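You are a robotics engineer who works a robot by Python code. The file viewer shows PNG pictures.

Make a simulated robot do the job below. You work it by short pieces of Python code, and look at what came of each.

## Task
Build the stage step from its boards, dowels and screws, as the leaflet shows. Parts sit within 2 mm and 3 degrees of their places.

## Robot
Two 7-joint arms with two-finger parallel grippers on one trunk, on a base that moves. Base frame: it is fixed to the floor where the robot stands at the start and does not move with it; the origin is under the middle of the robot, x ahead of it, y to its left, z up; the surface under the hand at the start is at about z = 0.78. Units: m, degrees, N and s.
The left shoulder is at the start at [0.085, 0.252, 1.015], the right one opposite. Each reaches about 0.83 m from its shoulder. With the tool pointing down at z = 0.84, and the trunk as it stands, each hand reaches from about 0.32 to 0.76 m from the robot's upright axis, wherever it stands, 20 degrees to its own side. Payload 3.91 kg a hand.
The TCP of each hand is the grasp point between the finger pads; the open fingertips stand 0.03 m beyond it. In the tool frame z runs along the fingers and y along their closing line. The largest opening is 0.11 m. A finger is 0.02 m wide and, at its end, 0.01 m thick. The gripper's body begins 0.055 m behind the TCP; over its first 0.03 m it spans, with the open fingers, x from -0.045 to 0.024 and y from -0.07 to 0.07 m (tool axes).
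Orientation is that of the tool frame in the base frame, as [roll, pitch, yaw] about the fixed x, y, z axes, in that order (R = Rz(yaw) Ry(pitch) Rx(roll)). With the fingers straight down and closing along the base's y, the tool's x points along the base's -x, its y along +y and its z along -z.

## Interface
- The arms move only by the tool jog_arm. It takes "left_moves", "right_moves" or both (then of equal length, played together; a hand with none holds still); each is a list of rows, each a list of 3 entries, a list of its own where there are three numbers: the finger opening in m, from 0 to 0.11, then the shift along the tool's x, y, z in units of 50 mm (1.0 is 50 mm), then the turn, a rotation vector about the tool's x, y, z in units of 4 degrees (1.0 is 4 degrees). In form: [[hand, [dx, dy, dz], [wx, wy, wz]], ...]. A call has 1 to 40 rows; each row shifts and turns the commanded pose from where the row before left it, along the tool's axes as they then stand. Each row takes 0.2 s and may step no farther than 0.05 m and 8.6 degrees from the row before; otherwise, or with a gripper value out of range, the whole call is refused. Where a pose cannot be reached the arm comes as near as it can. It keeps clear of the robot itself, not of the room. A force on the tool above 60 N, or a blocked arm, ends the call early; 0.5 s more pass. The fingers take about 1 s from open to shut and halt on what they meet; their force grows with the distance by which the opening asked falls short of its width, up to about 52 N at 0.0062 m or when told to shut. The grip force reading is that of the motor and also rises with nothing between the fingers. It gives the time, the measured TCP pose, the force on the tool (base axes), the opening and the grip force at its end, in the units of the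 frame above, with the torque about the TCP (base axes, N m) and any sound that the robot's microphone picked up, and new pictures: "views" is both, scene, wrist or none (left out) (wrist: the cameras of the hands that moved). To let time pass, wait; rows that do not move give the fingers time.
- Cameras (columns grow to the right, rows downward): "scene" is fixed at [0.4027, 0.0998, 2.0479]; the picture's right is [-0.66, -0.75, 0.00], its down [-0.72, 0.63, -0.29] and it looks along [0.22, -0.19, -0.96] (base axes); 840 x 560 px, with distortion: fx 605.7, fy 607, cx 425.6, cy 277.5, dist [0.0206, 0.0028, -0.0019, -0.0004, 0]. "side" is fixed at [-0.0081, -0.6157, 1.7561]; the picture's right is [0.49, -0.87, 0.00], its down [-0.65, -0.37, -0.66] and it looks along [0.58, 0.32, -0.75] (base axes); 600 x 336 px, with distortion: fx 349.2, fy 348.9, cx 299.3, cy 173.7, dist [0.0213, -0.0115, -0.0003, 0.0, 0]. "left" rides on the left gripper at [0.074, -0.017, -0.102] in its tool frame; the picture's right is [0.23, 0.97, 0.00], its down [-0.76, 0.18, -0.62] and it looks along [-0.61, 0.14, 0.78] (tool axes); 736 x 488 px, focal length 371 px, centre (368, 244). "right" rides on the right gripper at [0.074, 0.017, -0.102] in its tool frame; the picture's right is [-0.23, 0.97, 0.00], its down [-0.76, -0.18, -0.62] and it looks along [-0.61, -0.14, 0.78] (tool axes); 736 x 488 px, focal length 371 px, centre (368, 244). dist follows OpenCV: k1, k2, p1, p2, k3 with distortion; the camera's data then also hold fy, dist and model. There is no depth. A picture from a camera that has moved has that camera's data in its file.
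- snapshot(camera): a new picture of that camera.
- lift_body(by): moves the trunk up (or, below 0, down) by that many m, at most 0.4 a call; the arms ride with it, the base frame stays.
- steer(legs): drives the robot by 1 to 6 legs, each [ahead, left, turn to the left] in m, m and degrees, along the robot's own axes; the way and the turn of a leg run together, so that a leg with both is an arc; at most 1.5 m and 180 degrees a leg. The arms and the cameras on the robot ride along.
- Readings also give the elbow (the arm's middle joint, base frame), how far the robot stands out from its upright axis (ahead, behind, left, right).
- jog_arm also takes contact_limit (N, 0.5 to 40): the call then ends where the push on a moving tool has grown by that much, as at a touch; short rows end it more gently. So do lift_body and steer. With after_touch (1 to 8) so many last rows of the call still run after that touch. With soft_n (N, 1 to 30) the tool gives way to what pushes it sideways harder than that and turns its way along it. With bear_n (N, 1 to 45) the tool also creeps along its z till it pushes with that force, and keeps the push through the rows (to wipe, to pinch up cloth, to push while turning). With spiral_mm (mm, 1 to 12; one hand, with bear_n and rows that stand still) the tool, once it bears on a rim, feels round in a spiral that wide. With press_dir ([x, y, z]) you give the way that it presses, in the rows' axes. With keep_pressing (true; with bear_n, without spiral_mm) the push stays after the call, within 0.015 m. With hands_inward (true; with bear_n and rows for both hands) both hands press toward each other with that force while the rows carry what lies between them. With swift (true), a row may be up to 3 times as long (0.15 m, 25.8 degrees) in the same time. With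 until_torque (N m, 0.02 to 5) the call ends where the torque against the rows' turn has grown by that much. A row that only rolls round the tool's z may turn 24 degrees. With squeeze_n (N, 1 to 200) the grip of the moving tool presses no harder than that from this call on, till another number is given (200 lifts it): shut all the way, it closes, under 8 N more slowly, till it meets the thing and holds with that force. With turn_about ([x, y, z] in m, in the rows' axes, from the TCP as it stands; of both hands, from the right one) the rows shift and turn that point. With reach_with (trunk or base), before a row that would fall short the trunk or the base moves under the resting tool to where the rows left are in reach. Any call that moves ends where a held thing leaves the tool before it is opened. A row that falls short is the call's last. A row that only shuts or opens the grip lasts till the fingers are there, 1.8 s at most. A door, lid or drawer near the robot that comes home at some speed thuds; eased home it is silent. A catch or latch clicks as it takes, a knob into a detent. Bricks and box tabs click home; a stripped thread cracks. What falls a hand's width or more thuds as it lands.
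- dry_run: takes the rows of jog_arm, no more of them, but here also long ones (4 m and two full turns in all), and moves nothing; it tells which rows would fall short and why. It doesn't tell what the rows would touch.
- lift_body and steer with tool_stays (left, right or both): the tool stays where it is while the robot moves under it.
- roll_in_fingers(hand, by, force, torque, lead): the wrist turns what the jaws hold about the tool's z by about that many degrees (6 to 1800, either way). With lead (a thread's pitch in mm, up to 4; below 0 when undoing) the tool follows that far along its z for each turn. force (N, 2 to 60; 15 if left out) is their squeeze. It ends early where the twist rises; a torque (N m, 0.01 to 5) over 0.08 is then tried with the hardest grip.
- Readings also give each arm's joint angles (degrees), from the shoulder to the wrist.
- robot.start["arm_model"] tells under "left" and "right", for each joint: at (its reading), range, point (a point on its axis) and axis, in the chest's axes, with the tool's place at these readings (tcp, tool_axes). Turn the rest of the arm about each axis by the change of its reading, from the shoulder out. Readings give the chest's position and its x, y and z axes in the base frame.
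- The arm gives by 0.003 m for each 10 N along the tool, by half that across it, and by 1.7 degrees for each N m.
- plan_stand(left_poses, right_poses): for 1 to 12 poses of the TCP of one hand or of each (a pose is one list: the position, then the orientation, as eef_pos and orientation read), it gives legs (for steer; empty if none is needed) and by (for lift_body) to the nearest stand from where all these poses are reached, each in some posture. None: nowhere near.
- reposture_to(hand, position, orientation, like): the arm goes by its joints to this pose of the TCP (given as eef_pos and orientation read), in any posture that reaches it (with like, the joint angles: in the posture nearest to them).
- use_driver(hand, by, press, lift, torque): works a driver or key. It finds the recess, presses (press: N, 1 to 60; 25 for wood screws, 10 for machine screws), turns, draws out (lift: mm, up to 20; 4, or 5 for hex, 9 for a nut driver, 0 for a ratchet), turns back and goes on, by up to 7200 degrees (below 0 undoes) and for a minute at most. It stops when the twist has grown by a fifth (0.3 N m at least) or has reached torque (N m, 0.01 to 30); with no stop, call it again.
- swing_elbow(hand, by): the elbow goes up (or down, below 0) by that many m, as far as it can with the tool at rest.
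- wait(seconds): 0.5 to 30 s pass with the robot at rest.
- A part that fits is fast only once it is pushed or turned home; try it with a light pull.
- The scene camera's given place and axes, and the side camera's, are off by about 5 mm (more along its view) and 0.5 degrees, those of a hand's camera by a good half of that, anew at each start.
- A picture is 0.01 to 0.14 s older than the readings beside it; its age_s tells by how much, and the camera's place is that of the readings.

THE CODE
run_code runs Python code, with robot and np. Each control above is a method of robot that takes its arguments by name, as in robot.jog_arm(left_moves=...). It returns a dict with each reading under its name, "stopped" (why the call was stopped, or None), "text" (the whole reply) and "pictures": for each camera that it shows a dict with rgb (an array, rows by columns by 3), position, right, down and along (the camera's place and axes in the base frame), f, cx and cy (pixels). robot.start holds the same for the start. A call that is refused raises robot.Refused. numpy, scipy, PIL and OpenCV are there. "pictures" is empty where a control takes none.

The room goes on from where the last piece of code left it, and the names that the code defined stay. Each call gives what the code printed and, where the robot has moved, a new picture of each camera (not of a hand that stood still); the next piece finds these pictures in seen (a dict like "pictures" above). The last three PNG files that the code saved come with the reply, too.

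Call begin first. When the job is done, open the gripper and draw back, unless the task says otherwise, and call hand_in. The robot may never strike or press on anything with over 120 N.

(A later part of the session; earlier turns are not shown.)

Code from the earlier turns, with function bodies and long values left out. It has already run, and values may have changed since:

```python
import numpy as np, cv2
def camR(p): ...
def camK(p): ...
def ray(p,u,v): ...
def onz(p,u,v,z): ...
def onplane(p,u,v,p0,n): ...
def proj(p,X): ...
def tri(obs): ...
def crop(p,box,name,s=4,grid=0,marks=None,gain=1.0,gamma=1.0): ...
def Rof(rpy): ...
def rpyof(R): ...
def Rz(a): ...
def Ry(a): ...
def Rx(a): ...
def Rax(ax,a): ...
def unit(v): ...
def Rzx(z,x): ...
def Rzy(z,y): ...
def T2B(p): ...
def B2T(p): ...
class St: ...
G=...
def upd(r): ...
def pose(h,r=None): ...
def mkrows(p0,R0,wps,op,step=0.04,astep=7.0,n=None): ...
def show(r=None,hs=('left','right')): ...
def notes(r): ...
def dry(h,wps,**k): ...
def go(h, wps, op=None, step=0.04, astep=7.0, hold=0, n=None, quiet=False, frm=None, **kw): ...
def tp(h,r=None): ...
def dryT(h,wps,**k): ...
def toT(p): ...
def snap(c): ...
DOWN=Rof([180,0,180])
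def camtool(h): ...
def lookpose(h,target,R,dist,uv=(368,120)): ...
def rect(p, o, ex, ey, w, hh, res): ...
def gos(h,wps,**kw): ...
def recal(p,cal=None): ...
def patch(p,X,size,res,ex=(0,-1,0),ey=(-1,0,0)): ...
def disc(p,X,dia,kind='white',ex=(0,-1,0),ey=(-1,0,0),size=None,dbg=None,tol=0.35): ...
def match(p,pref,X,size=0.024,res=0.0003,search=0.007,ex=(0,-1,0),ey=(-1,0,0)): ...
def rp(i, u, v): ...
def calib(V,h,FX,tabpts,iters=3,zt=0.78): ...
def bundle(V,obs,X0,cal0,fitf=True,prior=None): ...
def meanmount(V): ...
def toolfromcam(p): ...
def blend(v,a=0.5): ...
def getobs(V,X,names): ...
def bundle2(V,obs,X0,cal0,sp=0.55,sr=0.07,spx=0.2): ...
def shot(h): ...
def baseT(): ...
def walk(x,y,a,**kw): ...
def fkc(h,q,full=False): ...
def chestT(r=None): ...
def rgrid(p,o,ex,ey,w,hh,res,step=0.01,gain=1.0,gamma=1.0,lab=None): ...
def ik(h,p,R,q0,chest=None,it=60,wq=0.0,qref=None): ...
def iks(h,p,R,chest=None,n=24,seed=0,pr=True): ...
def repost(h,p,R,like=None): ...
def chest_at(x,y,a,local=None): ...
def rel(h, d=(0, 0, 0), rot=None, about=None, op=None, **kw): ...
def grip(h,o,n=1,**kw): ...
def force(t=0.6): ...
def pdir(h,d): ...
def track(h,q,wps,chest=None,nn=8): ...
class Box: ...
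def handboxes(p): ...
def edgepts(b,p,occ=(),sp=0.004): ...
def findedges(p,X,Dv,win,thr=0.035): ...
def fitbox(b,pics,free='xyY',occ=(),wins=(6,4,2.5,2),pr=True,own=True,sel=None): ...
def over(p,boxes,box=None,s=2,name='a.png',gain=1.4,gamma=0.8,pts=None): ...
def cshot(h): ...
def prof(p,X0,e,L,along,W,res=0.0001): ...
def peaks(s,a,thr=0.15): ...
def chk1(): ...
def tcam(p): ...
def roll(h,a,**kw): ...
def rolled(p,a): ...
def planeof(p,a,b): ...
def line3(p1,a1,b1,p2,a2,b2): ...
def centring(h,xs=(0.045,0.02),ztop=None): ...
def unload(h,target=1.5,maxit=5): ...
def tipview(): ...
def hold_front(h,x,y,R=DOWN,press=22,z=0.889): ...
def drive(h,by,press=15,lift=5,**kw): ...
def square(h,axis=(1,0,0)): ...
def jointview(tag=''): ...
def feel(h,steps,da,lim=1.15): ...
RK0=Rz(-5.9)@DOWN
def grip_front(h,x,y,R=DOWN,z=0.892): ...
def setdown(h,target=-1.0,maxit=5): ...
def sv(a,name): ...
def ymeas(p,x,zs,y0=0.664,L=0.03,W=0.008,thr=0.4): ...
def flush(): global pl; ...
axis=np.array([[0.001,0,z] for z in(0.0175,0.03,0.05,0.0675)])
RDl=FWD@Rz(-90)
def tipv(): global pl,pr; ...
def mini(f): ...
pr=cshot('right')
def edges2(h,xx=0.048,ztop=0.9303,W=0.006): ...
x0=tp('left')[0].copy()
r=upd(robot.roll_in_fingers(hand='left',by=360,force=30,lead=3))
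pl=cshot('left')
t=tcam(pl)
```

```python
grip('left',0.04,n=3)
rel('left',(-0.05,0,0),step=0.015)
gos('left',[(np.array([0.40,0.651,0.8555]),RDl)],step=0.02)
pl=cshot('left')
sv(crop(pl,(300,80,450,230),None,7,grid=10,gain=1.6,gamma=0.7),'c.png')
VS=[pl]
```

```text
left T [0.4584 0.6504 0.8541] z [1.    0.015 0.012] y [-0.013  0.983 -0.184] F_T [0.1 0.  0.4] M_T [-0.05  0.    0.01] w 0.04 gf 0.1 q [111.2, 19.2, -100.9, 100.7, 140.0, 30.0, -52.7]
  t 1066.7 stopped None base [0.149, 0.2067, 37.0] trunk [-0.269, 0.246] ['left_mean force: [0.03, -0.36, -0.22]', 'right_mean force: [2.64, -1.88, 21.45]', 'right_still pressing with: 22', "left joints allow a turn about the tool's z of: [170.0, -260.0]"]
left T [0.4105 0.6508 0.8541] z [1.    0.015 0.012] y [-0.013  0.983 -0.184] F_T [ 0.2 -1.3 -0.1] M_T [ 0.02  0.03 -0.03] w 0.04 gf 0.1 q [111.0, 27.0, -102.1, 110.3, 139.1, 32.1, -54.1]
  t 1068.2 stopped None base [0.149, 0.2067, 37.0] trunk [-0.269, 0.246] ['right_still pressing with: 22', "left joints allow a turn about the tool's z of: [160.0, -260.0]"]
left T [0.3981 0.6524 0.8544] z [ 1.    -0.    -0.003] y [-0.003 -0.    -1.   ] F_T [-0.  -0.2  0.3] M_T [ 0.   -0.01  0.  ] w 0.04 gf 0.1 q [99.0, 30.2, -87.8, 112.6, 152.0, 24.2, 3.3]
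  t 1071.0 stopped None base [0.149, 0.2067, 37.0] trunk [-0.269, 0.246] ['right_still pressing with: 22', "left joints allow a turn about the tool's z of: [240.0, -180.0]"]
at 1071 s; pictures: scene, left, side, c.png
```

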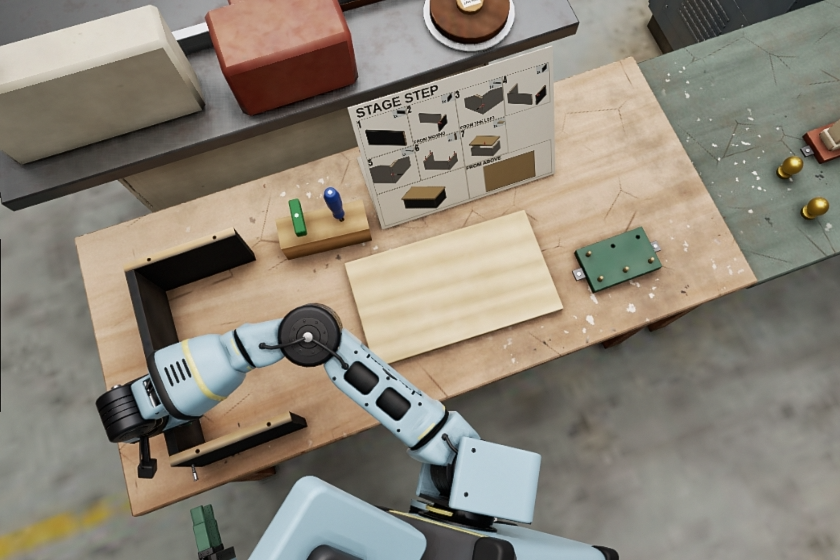

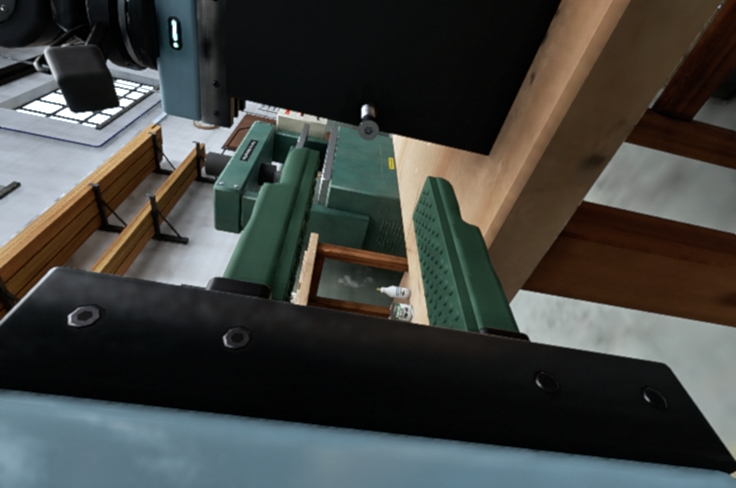

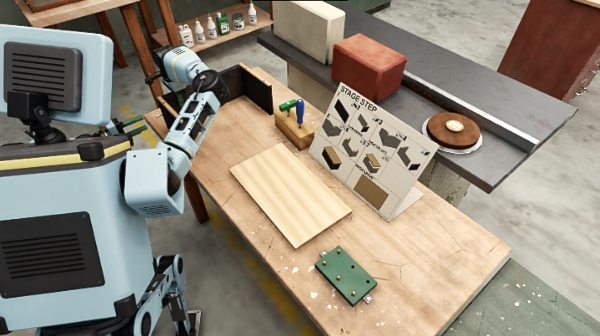

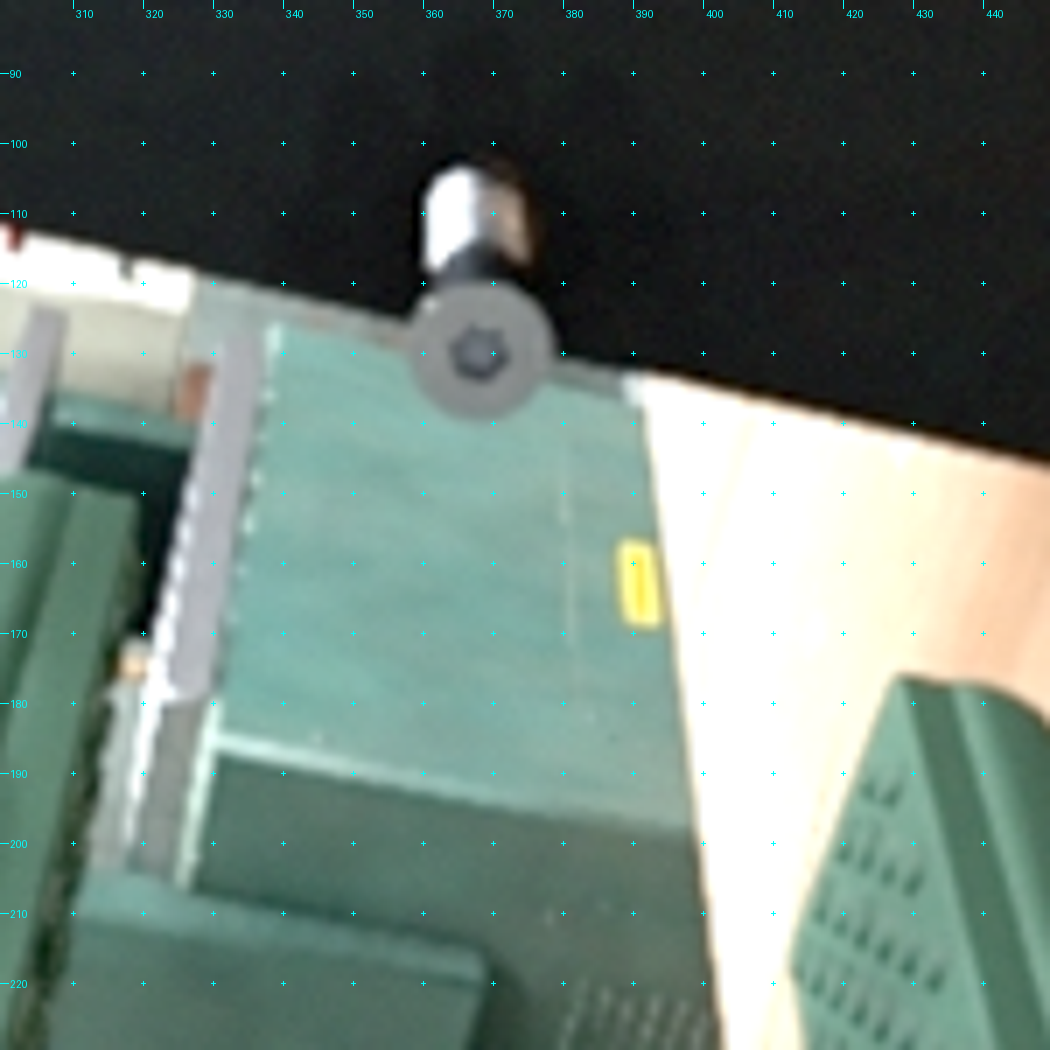

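```python
unload('right'); force()
grip('right',0.024,n=3); grip('right',0.06,n=2)
rel('right',(0,0,0.10),step=0.025)
gos('right',[(np.array([0.48,0.637,0.99]),DOWN)],op=0.11,step=0.03)
tipv()
sv(rgrid(pr,(0.56,0.68,0.9303),(0,-1,0),(-1,0,0),0.10,0.07,0.0001,step=0.005,gain=1.2,gamma=0.7),'c.png')
```

```text
left F [ 0.2 -0.1 -0.1] M [ 0.01 -0.04  0.01] right F [ 1.6 -2.  21.2] M [-1.32  0.18  0.07]
left F [-0.1 -0.2  0.1] M [-0.03 -0.    0.02] right F [ 0.9 -2.2 12.7] M [-0.09  0.04 -0.02]
left F [-0.1 -0.2  0. ] M [ 0.    0.   -0.03] right F [ 0.5 -0.9  7.1] M [0.08 0.15 0.06]
left F [0.1 0.3 0.3] M [-0.    0.03  0.02] right F [-0.2 -1.4  4. ] M [ 0.16 -0.   -0.02]
left F [-0.5  0.2  0.2] M [ 0.01  0.01 -0.01] right F [-2.2 -0.8  2.1] M [ 0.17  0.13 -0.04]
left F [0.2 0.2 0.2] M [ 0.03  0.01 -0.03] right F [0.4 0.2 2.7] M [-0.04  0.09 -0.01]
right T [0.5858 0.6489 0.8902] z [-0.     0.002 -1.   ] y [-0.003  1.     0.002] F_T [ 0.6 -0.6 -0.2] M_T [-0.01 -0.01  0.01] w 0.0239 gf 0.1 q [143.8, 32.2, -109.0, 75.9, 107.4, -85.5, 98.1]
  t 1078.5 stopped None base [0.149, 0.2067, 37.0] trunk [-0.269, 0.246] ['left_mean force: [0.01, 0.03, -0.04]', 'right_mean force: [0.18, 0.04, 0.64]', "right joints allow a turn about the tool's z of: [80.0, -270.0]"]
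right T [0.5858 0.649  0.8903] z [-0.     0.002 -1.   ] y [-0.003  1.     0.002] F_T [ 0.1 -0.4 -0.2] M_T [-0.02 -0.02 -0.02] w 0.0601 gf 0.0 q [143.8, 32.2, -109.0, 75.8, 107.4, -85.5, 98.1]
  t 1079.5 stopped None base [0.149, 0.2067, 37.0] trunk [-0.269, 0.246] ['left_mean force: [0.05, -0.28, -0.02]', 'right_mean force: [0.13, -0.07, -0.04]', "right joints allow a turn about the tool's z of: [80.0, -270.0]"]
right T [0.5873 0.6486 0.9884] z [-0.     0.002 -1.   ] y [-0.003  1.     0.002] F_T [-0.  -0.2 -0.9] M_T [ 0.01 -0.03 -0.01] w 0.0601 gf 0.1 q [150.5, 29.6, -106.1, 68.6, 111.6, -95.4, 94.7]
  t 1080.8 stopped None base [0.149, 0.2067, 37.0] trunk [-0.275, 0.239] ["right joints allow a turn about the tool's z of: [80.0, -270.0]"]
right T [0.4799 0.6366 0.9905] z [ 0.002  0.002 -1.   ] y [-0.005  1.     0.002] F_T [-0.1  1.3  0.2] M_T [ 0.    0.   -0.02] w 0.1097 gf 0.1 q [153.7, 27.8, -103.9, 85.7, 114.9, -92.2, 113.0]
  t 1082.0 stopped None base [0.149, 0.2067, 37.0] trunk [-0.275, 0.239] ["right joints allow a turn about the tool's z of: [70.0, -290.0]"]
at 1082 s; pictures: scene, right, side, a.png, b.png, c.png
```

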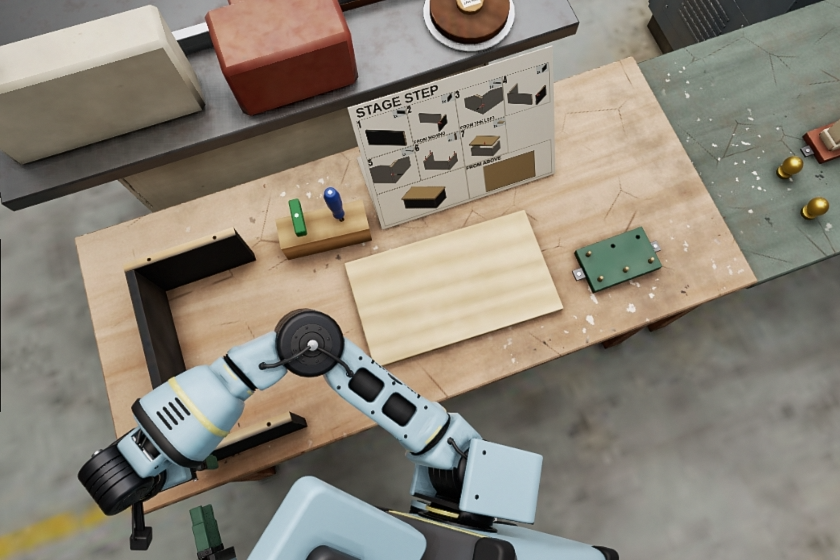

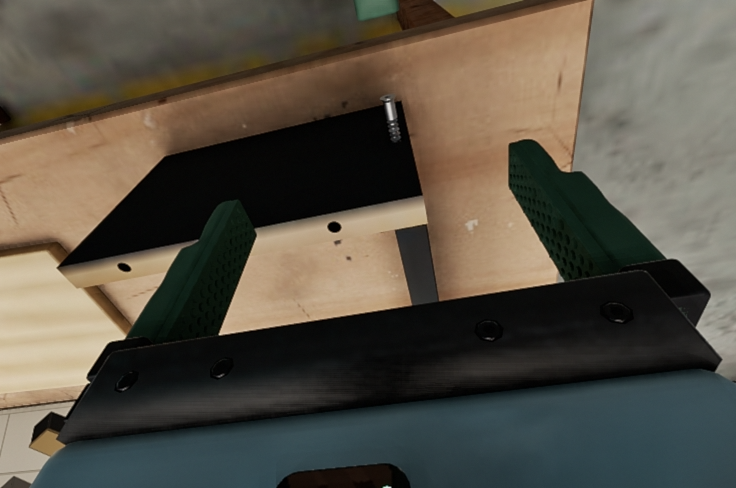

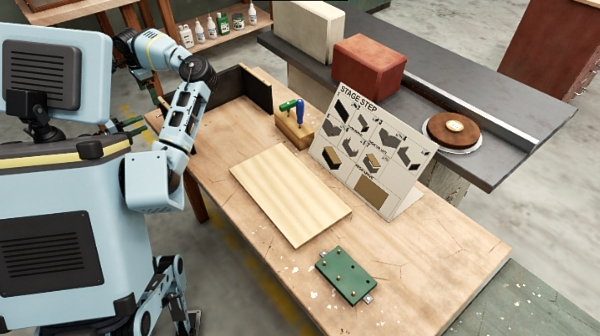

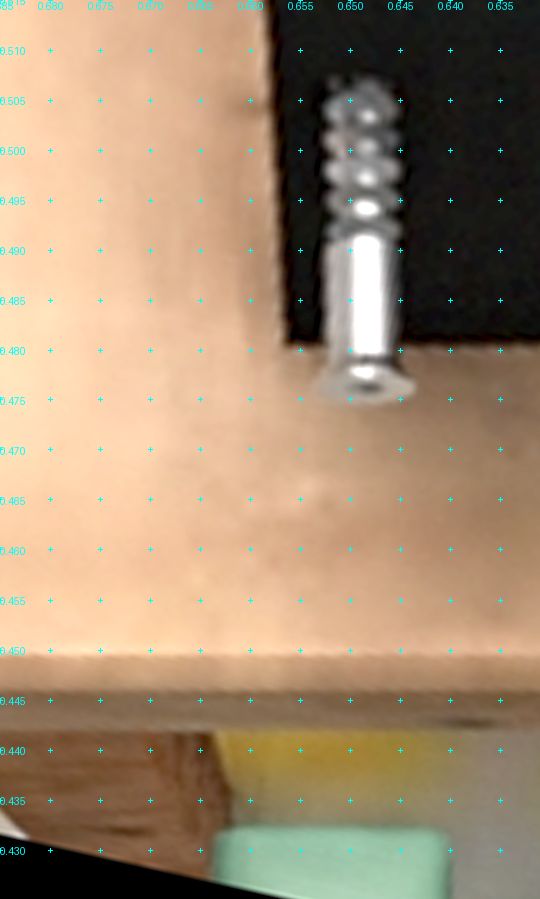

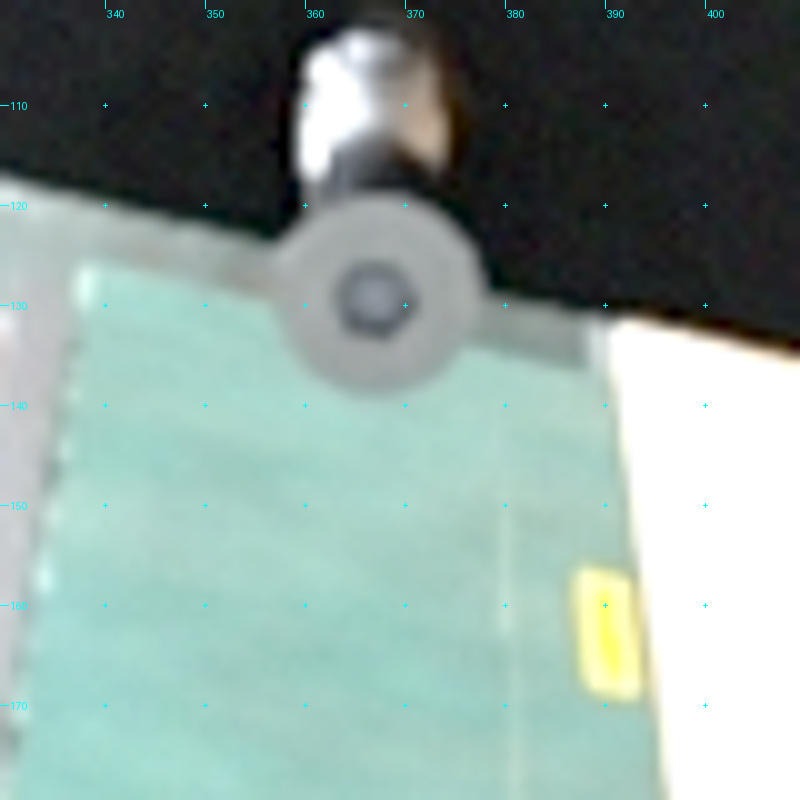

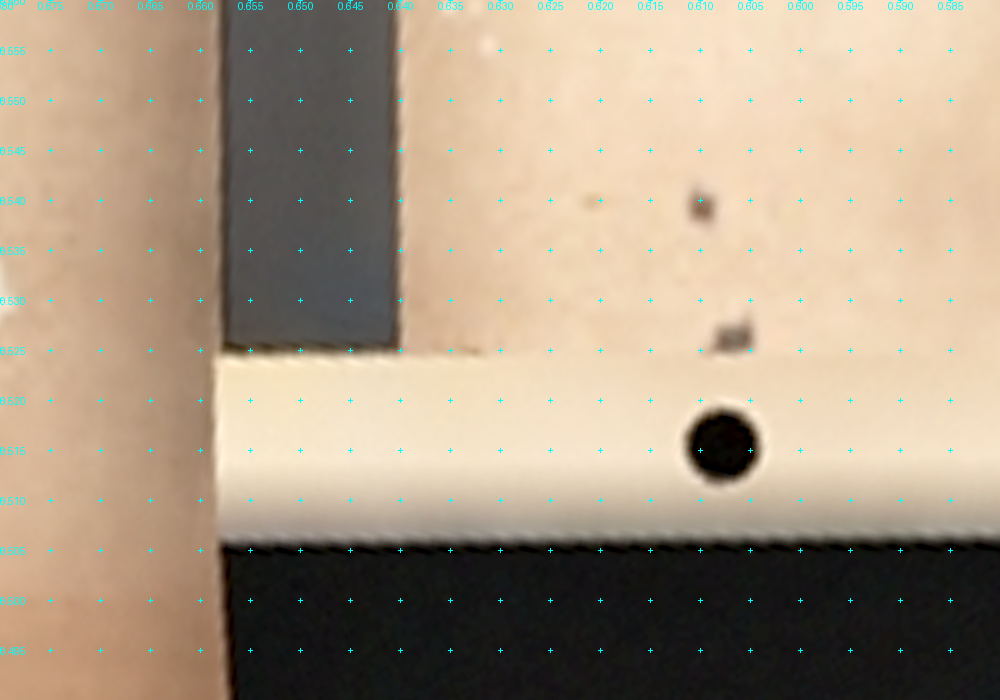

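```python
HD=np.array([0.4765,0.6485,0.8553])
print('left cam head',onplane(pl,367.0,129.3,(0.4765,0,0),(1,0,0)))
gos('left',[(np.array([0.35,0.655,0.875]),RDl)])
gos('right',[(np.array([0.52,0.55,1.06]),Rz(20)@DOWN)],op=0.06)
b=baseT(); walk(-0.16,0.24,b[2])
b=baseT(); Rb=Rz(b[2])
gos('right',[(Rb@[0.46,-0.26,1.06]+[b[0],b[1],0],Rb@DOWN)])
repost('left',Rb@[0.44,0.22,1.06]+[b[0],b[1],0],Rb@DOWN,like=[149,46,-80,109,117,-110,69])
```

```text
left cam head [0.4765 0.649  0.8555]
left T [0.3496 0.6545 0.8737] z [ 1.     0.    -0.003] y [-0.003  0.002 -1.   ] F_T [-0.2 -0.1 -0.1] M_T [ 0.01 -0.03 -0.02] w 0.04 gf 0.0 q [101.2, 38.8, -90.0, 121.6, 150.9, 25.3, 6.1]
  t 1083.3 stopped None base [0.149, 0.2067, 37.0] trunk [-0.275, 0.239] ["left joints allow a turn about the tool's z of: [230.0, -180.0]"]
right T [0.5211 0.5514 1.0589] z [-0.002  0.005 -1.   ] y [-0.345  0.938  0.005] F_T [-1.  -0.1 -0.4] M_T [-0.05 -0.01 -0.03] w 0.0596 gf 0.0 q [160.1, 41.3, -98.8, 93.9, 117.4, -102.5, 91.5]
  t 1084.4 stopped None base [0.149, 0.2066, 37.0] trunk [-0.275, 0.239] ["right joints allow a turn about the tool's z of: [80.0, -270.0]"]
base [-0.1616  0.2352 58.3   ] None []
right T [0.2983 0.4887 1.0617] z [-0.002  0.003 -1.   ] y [-0.851  0.525  0.003] F_T [-0.4  0.3  0.8] M_T [ 0.01  0.03 -0.01] w 0.0596 gf 0.1 q [158.5, 50.0, -92.1, 104.0, 117.5, -107.0, 57.9]
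  t 1088.4 stopped None base [-0.0671, 0.2776, 37.3] trunk [-0.276, 0.238] ["right joints allow a turn about the tool's z of: [110.0, -230.0]"]
left T [-0.1175  0.7246  1.0593] z [-0.    -0.004 -1.   ] y [-0.849  0.528 -0.002] F_T [ 0.1 -0.5 -0.3] M_T [0.02 0.02 0.03] w 0.04 gf 0.1 q [150.4, 46.7, -80.1, 107.6, 117.0, -110.7, 67.4]
  t 1092.5 stopped None base [-0.0671, 0.2776, 37.3] trunk [-0.276, 0.238] []
at 1092 s; pictures: scene, right, left, side
```

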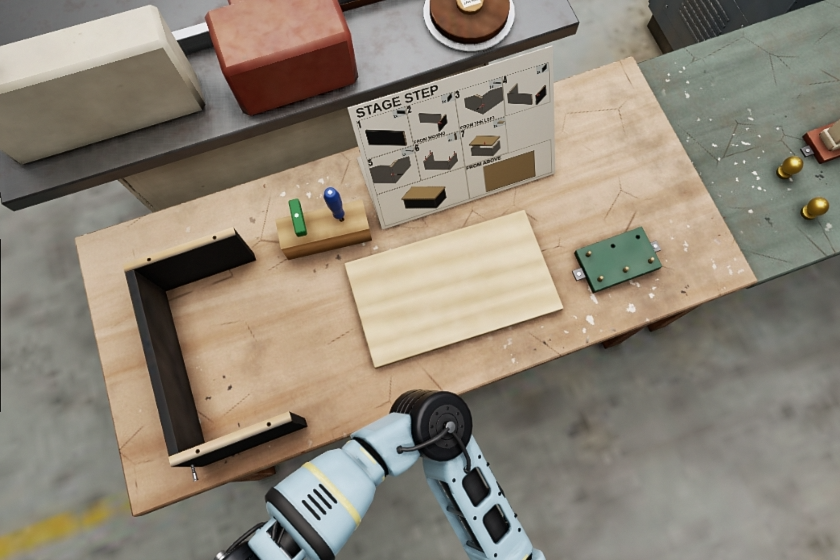

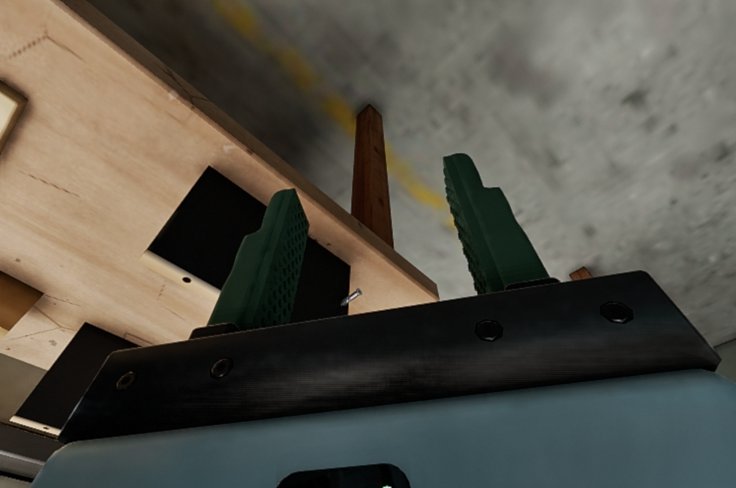

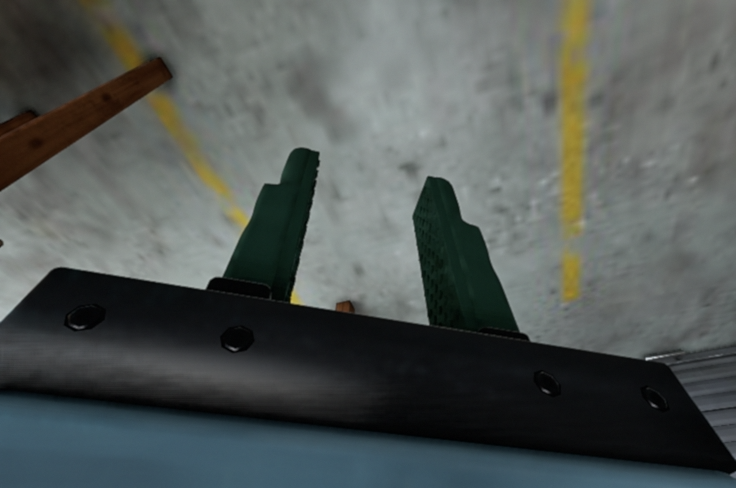

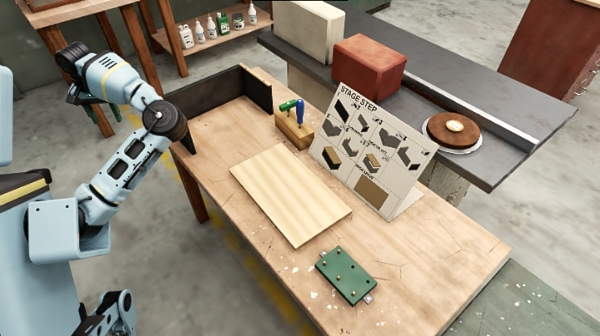

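```python
b=baseT(); walk(b[0],b[1],-25); walk(0.14,0.17,-25)
show()
K=np.array([0.895,0.319,0.9045])
print(dryT('left',[(K+[-0.05,0,0.14],RK0),(K+[0,0,0.10],RK0),(K,RK0),(K+[0,0,0.13],RK0)]))
gos('left',[(K+[-0.06,0.0,0.14],RK0)],op=0.11)
V=[cshot('left')]
gos('left',[(K+[0,0.0,0.11],RK0)])
V.append(cshot('left'))
sv(crop(V[0],(100,0,636,350),None,2.5,grid=20),'a.png'); sv(crop(V[1],(100,0,636,350),None,2.5,grid=20),'b.png')
```

```text
base [ -0.1633   0.2328 -26.7   ] None []
base [  0.1452   0.172  -25.3   ] None []
left T [0.6356 0.1848 1.06  ] z [-0.005 -0.002 -1.   ] y [ 0.426  0.905 -0.003] F_T [-0.5 -0.3  0.5] M_T [-0.03 -0.   -0.04] w 0.04 gf 0.0 q [150.4, 46.7, -80.1, 107.6, 117.0, -110.7, 67.4]
right T [ 0.4489 -0.2559  1.0602] z [ 0.001  0.002 -1.   ] y [0.424 0.906 0.002] F_T [ 0.  -0.1 -0.5] M_T [-0.01 -0.   -0.02] w 0.0596 gf 0.0 q [159.2, 49.9, -93.1, 103.9, 117.8, -106.6, 57.7]
  t 1099.2 stopped None base [0.1972, 0.1085, -46.3] trunk [-0.276, 0.238] []
every row is in reach
left T [0.8369 0.322  1.0457] z [-0.001  0.004 -1.   ] y [0.103 0.995 0.003] F_T [-0.5  0.7  0.1] M_T [-0.02  0.   -0.02] w 0.1097 gf 0.0 q [147.4, 52.4, -86.8, 70.6, 96.4, -114.7, 39.2]
  t 1101.1 stopped None base [0.1974, 0.1085, -46.3] trunk [-0.276, 0.238] ["left joints allow a turn about the tool's z of: [210.0, -130.0]"]
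left T [0.8946 0.3187 1.0131] z [ 0.002 -0.    -1.   ] y [0.103 0.995 0.   ] F_T [-0.5 -1.2  0.4] M_T [-0.02  0.02 -0.04] w 0.1097 gf 0.1 q [143.0, 45.1, -87.7, 53.4, 91.3, -109.7, 28.0]
  t 1102.0 stopped None base [0.1974, 0.1085, -46.3] trunk [-0.276, 0.238] ["left joints allow a turn about the tool's z of: [200.0, -140.0]"]
at 1102 s; pictures: scene, right, left, side, a.png, b.png
```

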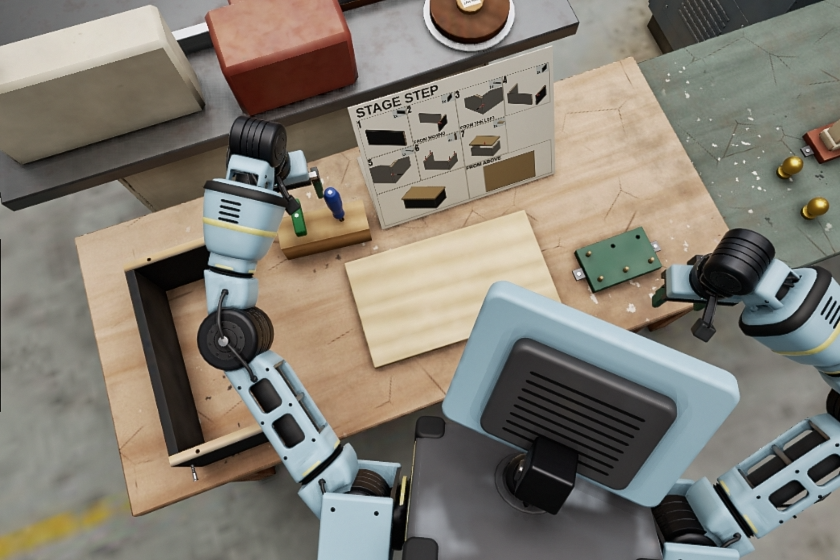

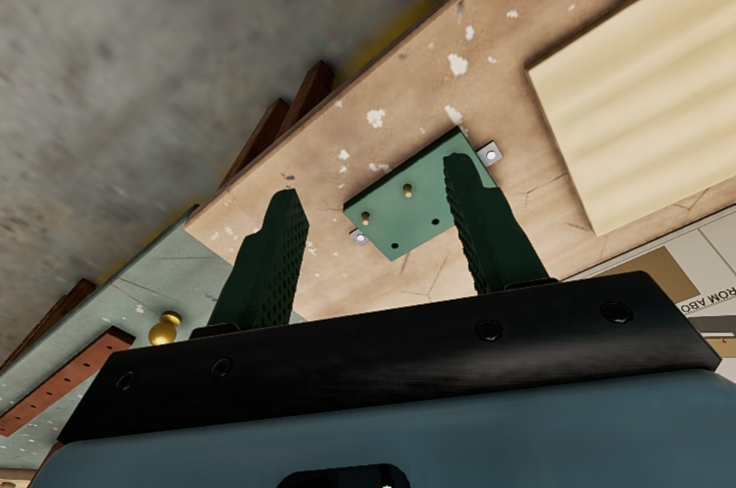

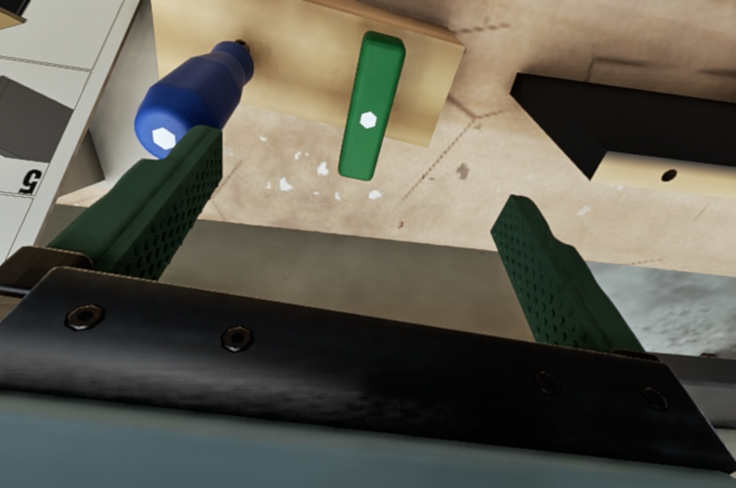

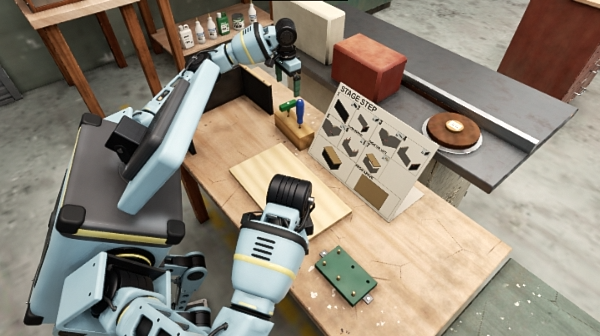

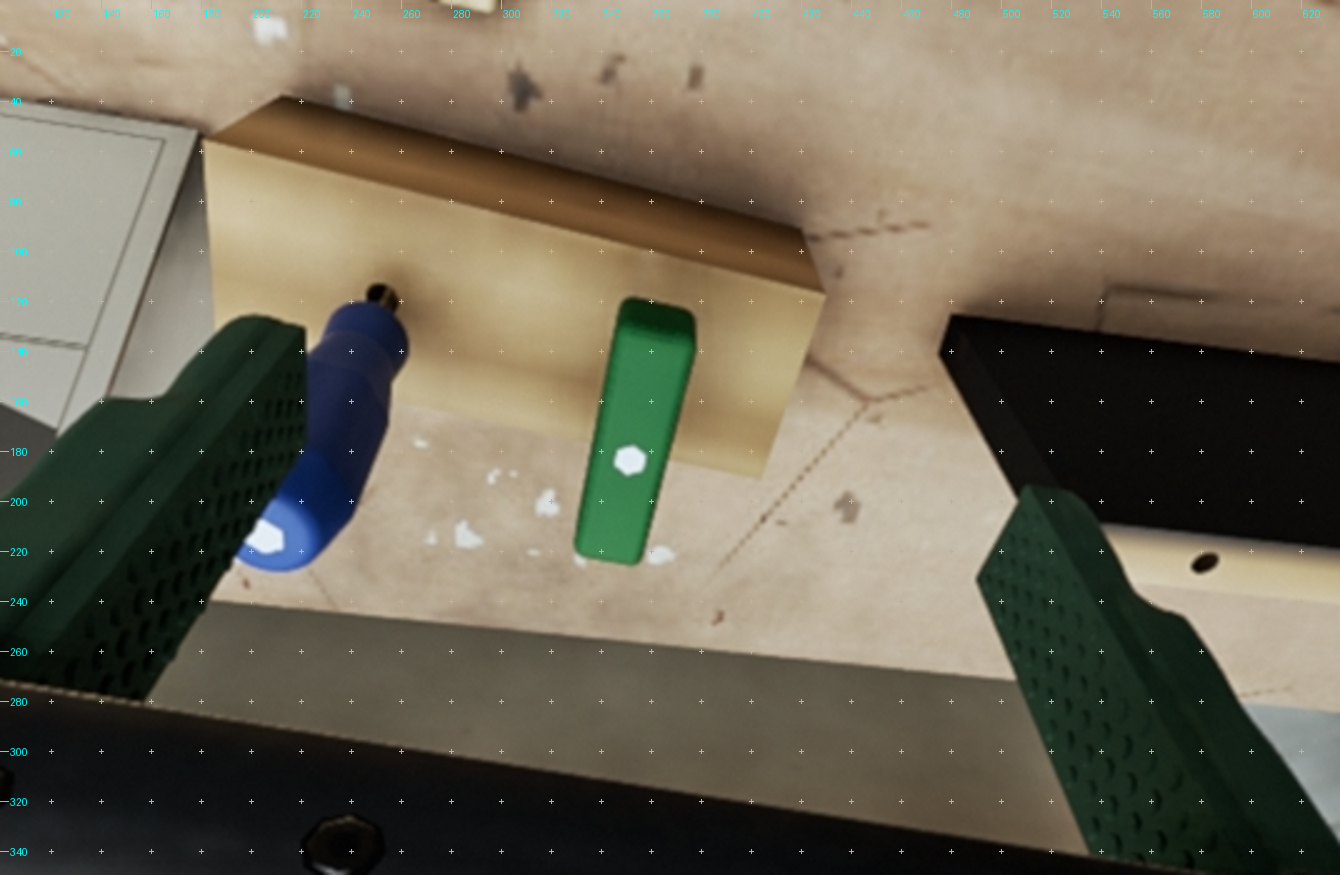

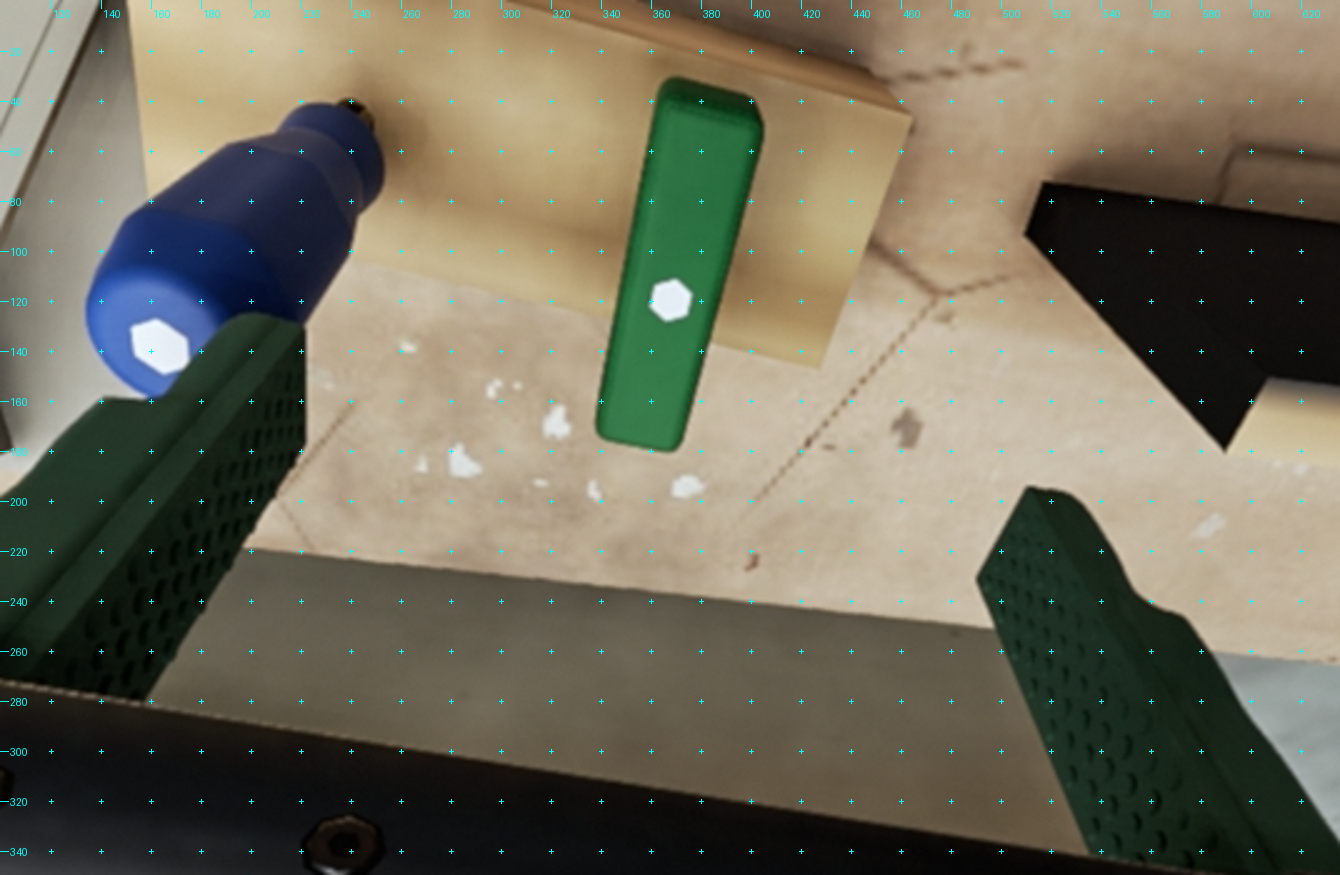

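```python
Kt,e=tri([(V[0],351.4,183.2),(V[1],367.8,119.3)]); print(Kt,e)
print('blue',onz(V[1],163.4,137.8,0.975))
print('ends',[onz(V[1],u,v,Kt[2]) for u,v in((383,47),(355,177))])
Rv=Rz(-90)@RK0
gos('left',[(np.array([0.895,0.36,1.03]),RK0),(np.array([0.918,0.405,1.0]),Rv)],op=0.11)
p=cshot('left'); V.append(p); print(p['position'])
exk=RK0[:,0]*-1; eyk=RK0[:,1]
sv(rgrid(p,np.array([0.895,0.319,0.93])+exk*0.05,-exk,(0,0,-1),0.10,0.10,0.0001,step=0.005,gain=1.3,gamma=0.8),'a.png')
sv(crop(p,(250,50,500,300),None,4,grid=10),'b.png')
```

```text
[0.8914 0.317  0.9198] [3.593126124663654e-05, 3.593126124669914e-05]
blue [0.8883 0.2382 0.975 ]
ends [array([0.857 , 0.3195, 0.9198]), array([0.9257, 0.3141, 0.9198])]
left T [0.9185 0.4026 1.0006] z [-0.001 -0.005 -1.   ] y [ 0.995 -0.099  0.   ] F_T [-0.7 -0.1 -0.3] M_T [0.02 0.02 0.04] w 0.1097 gf 0.1 q [142.6, 48.5, -88.4, 43.1, 87.5, -108.8, -76.2]
  t 1105.3 stopped None base [0.1974, 0.1085, -46.3] trunk [-0.276, 0.238] ["left joints allow a turn about the tool's z of: [90.0, -240.0]"]
[0.9083 0.4755 1.0976]
at 1105 s; pictures: scene, left, side, a.png, b.png
```

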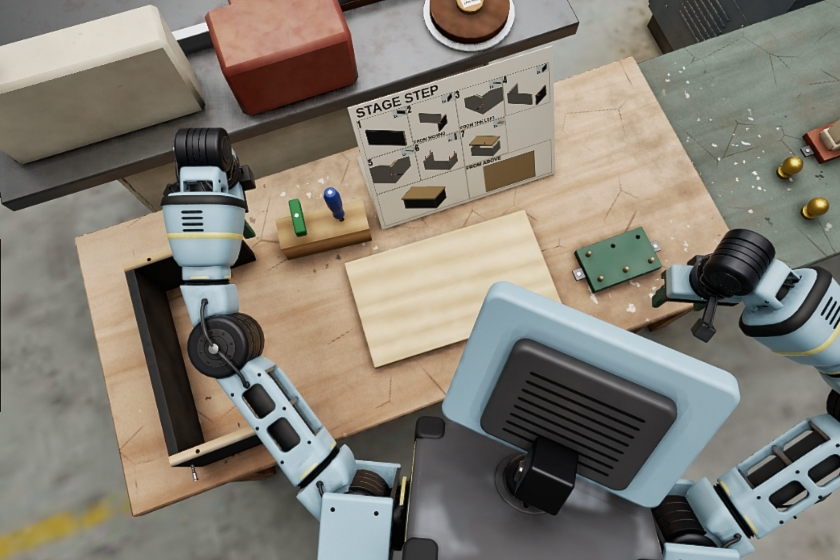

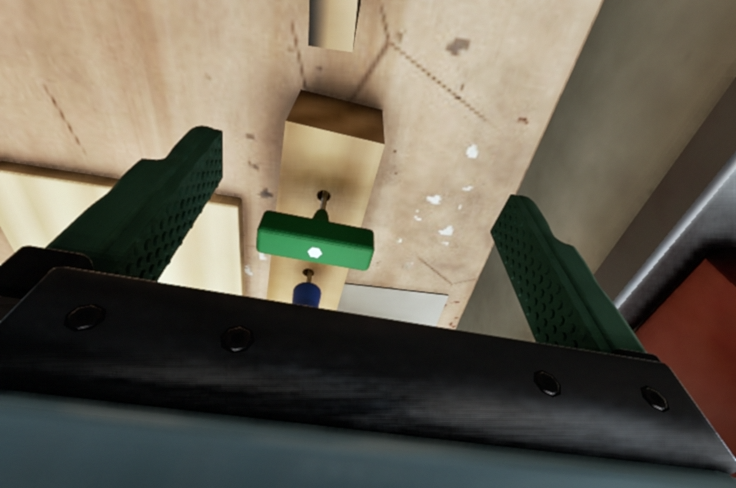

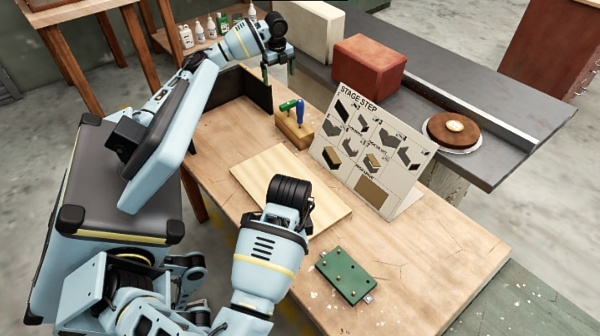

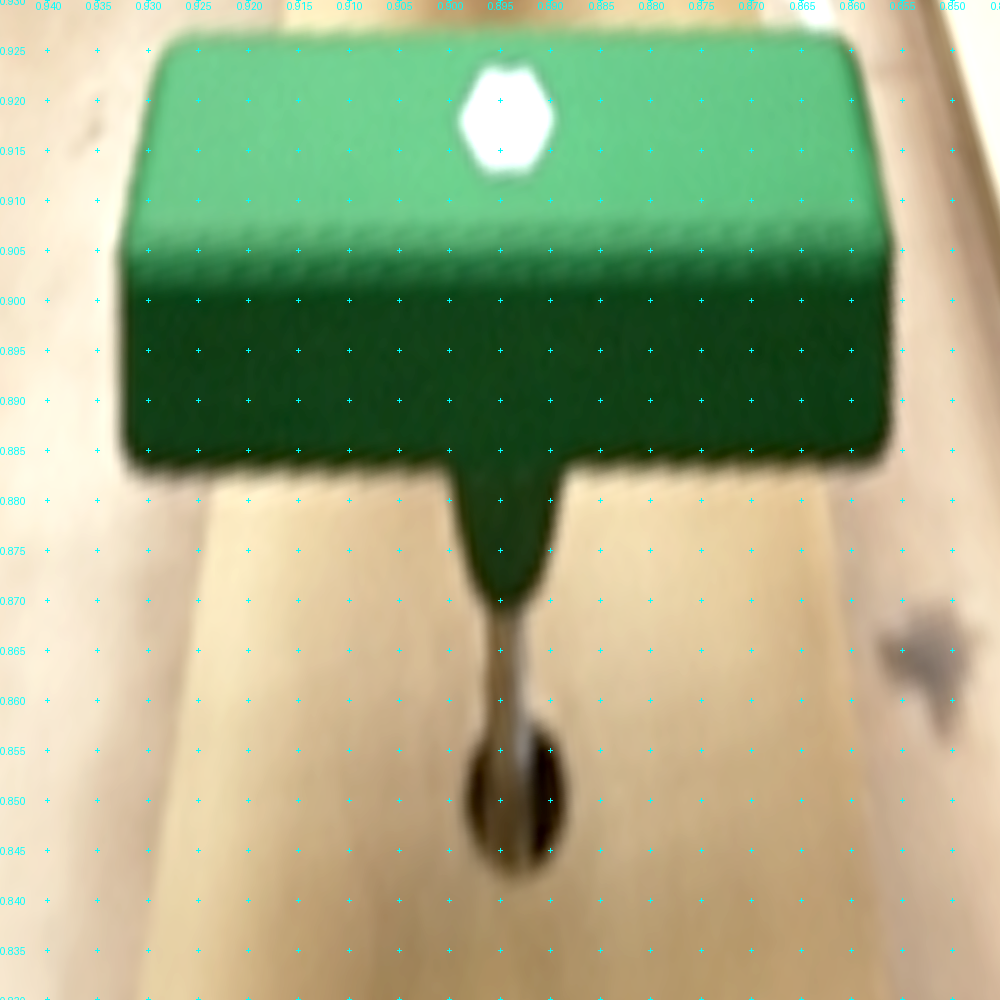

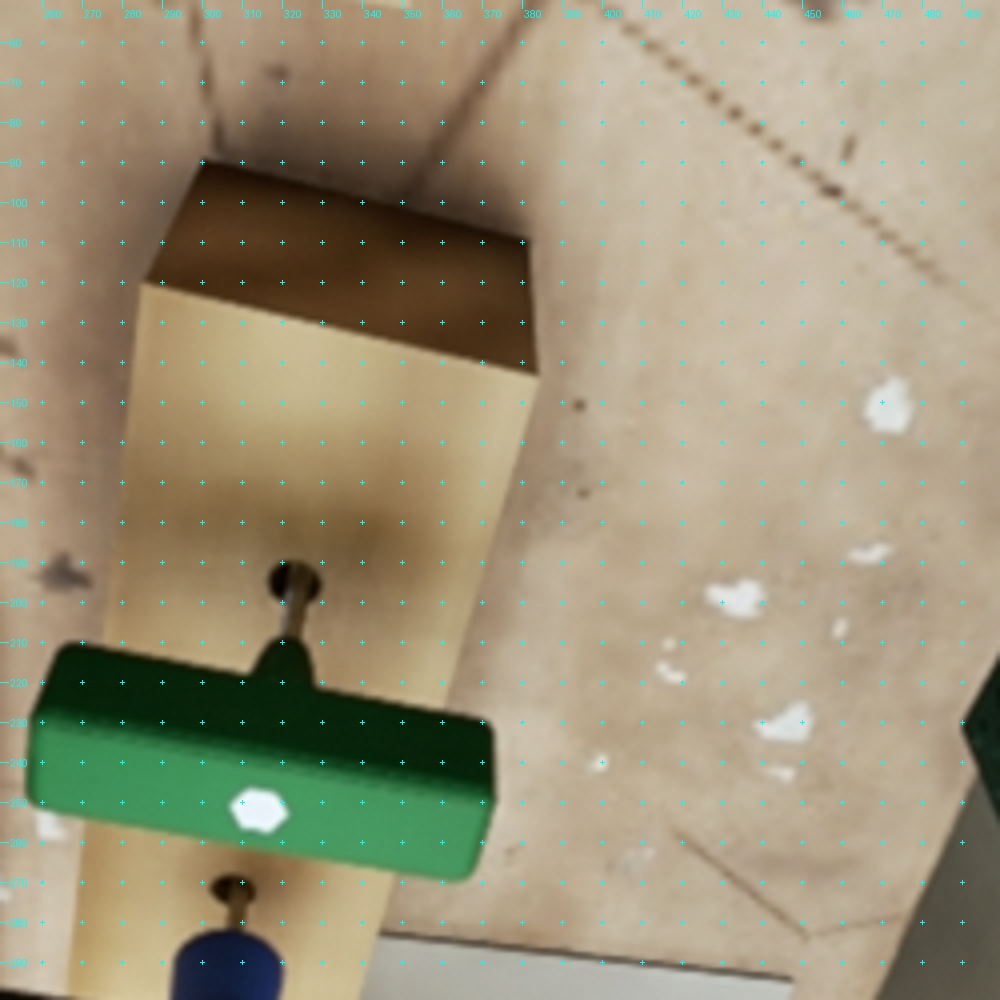

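```python
Kt,e=tri([(V[0],351.4,183.2),(V[1],367.8,119.3),(V[2],314.2,252)]); print(Kt,e)
Kc=np.array([0.8935,0.3178,0.9055]); RK=Rz(-4.8)@DOWN
gos('left',[(np.array([0.90,0.36,1.03]),Rz(-45)@RK0),(np.array([Kc[0],Kc[1],1.02]),RK)],op=0.042)
r=gos('left',[(Kc+[0,0,0.045],RK)],step=0.015,contact_limit=3)
def keyhex(h,zt=0.9175):
    p=cshot(h); X=p['tool'][0]*[1,1,0]+[0,0,zt]; o=disc(p,X,0.0085,'white',size=0.03); t=tcam(p)
    e=onplane(t,o[0][0],o[0][1],(0,0,p['tool'][0][2]-zt),(0,0,1)); print('hex T',o[2],'d',o[1],'tool',e); return p,e
p,e=keyhex('left')
sv(crop(p,(100,0,636,350),None,2.5,grid=20),'a.png')
```

```text
[0.8937 0.3171 0.9154] [0.0001937312106623442, 0.0006248347792715698, 0.00047580428008611926]
left T [0.8925 0.3182 1.0212] z [-0.001  0.005 -1.   ] y [0.089 0.996 0.005] F_T [-0.3 -0.1 -0.2] M_T [ 0.01 -0.04  0.03] w 0.0423 gf 0.0 q [144.4, 44.6, -87.8, 52.7, 91.2, -111.1, 28.6]
  t 1108.6 stopped None base [0.1974, 0.1085, -46.3] trunk [-0.276, 0.238] ["left joints allow a turn about the tool's z of: [200.0, -140.0]"]
left T [0.8939 0.3173 0.9493] z [ 0.     0.003 -1.   ] y [0.08  0.997 0.003] F_T [ 0.  -0.3  0.2] M_T [-0.03 -0.01 -0.02] w 0.0423 gf 0.0 q [135.0, 49.3, -86.1, 61.3, 90.1, -103.8, 32.7]
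  t 1111.9 stopped None base [0.1974, 0.1085, -46.3] trunk [-0.276, 0.238] ["left joints allow a turn about the tool's z of: [200.0, -140.0]"]
hex T [0.8929 0.3167 0.9175] d 0.008398757407482143 tool [ 0.0005 -0.0007  0.0313]
at 1112 s; pictures: scene, left, side, a.png
```

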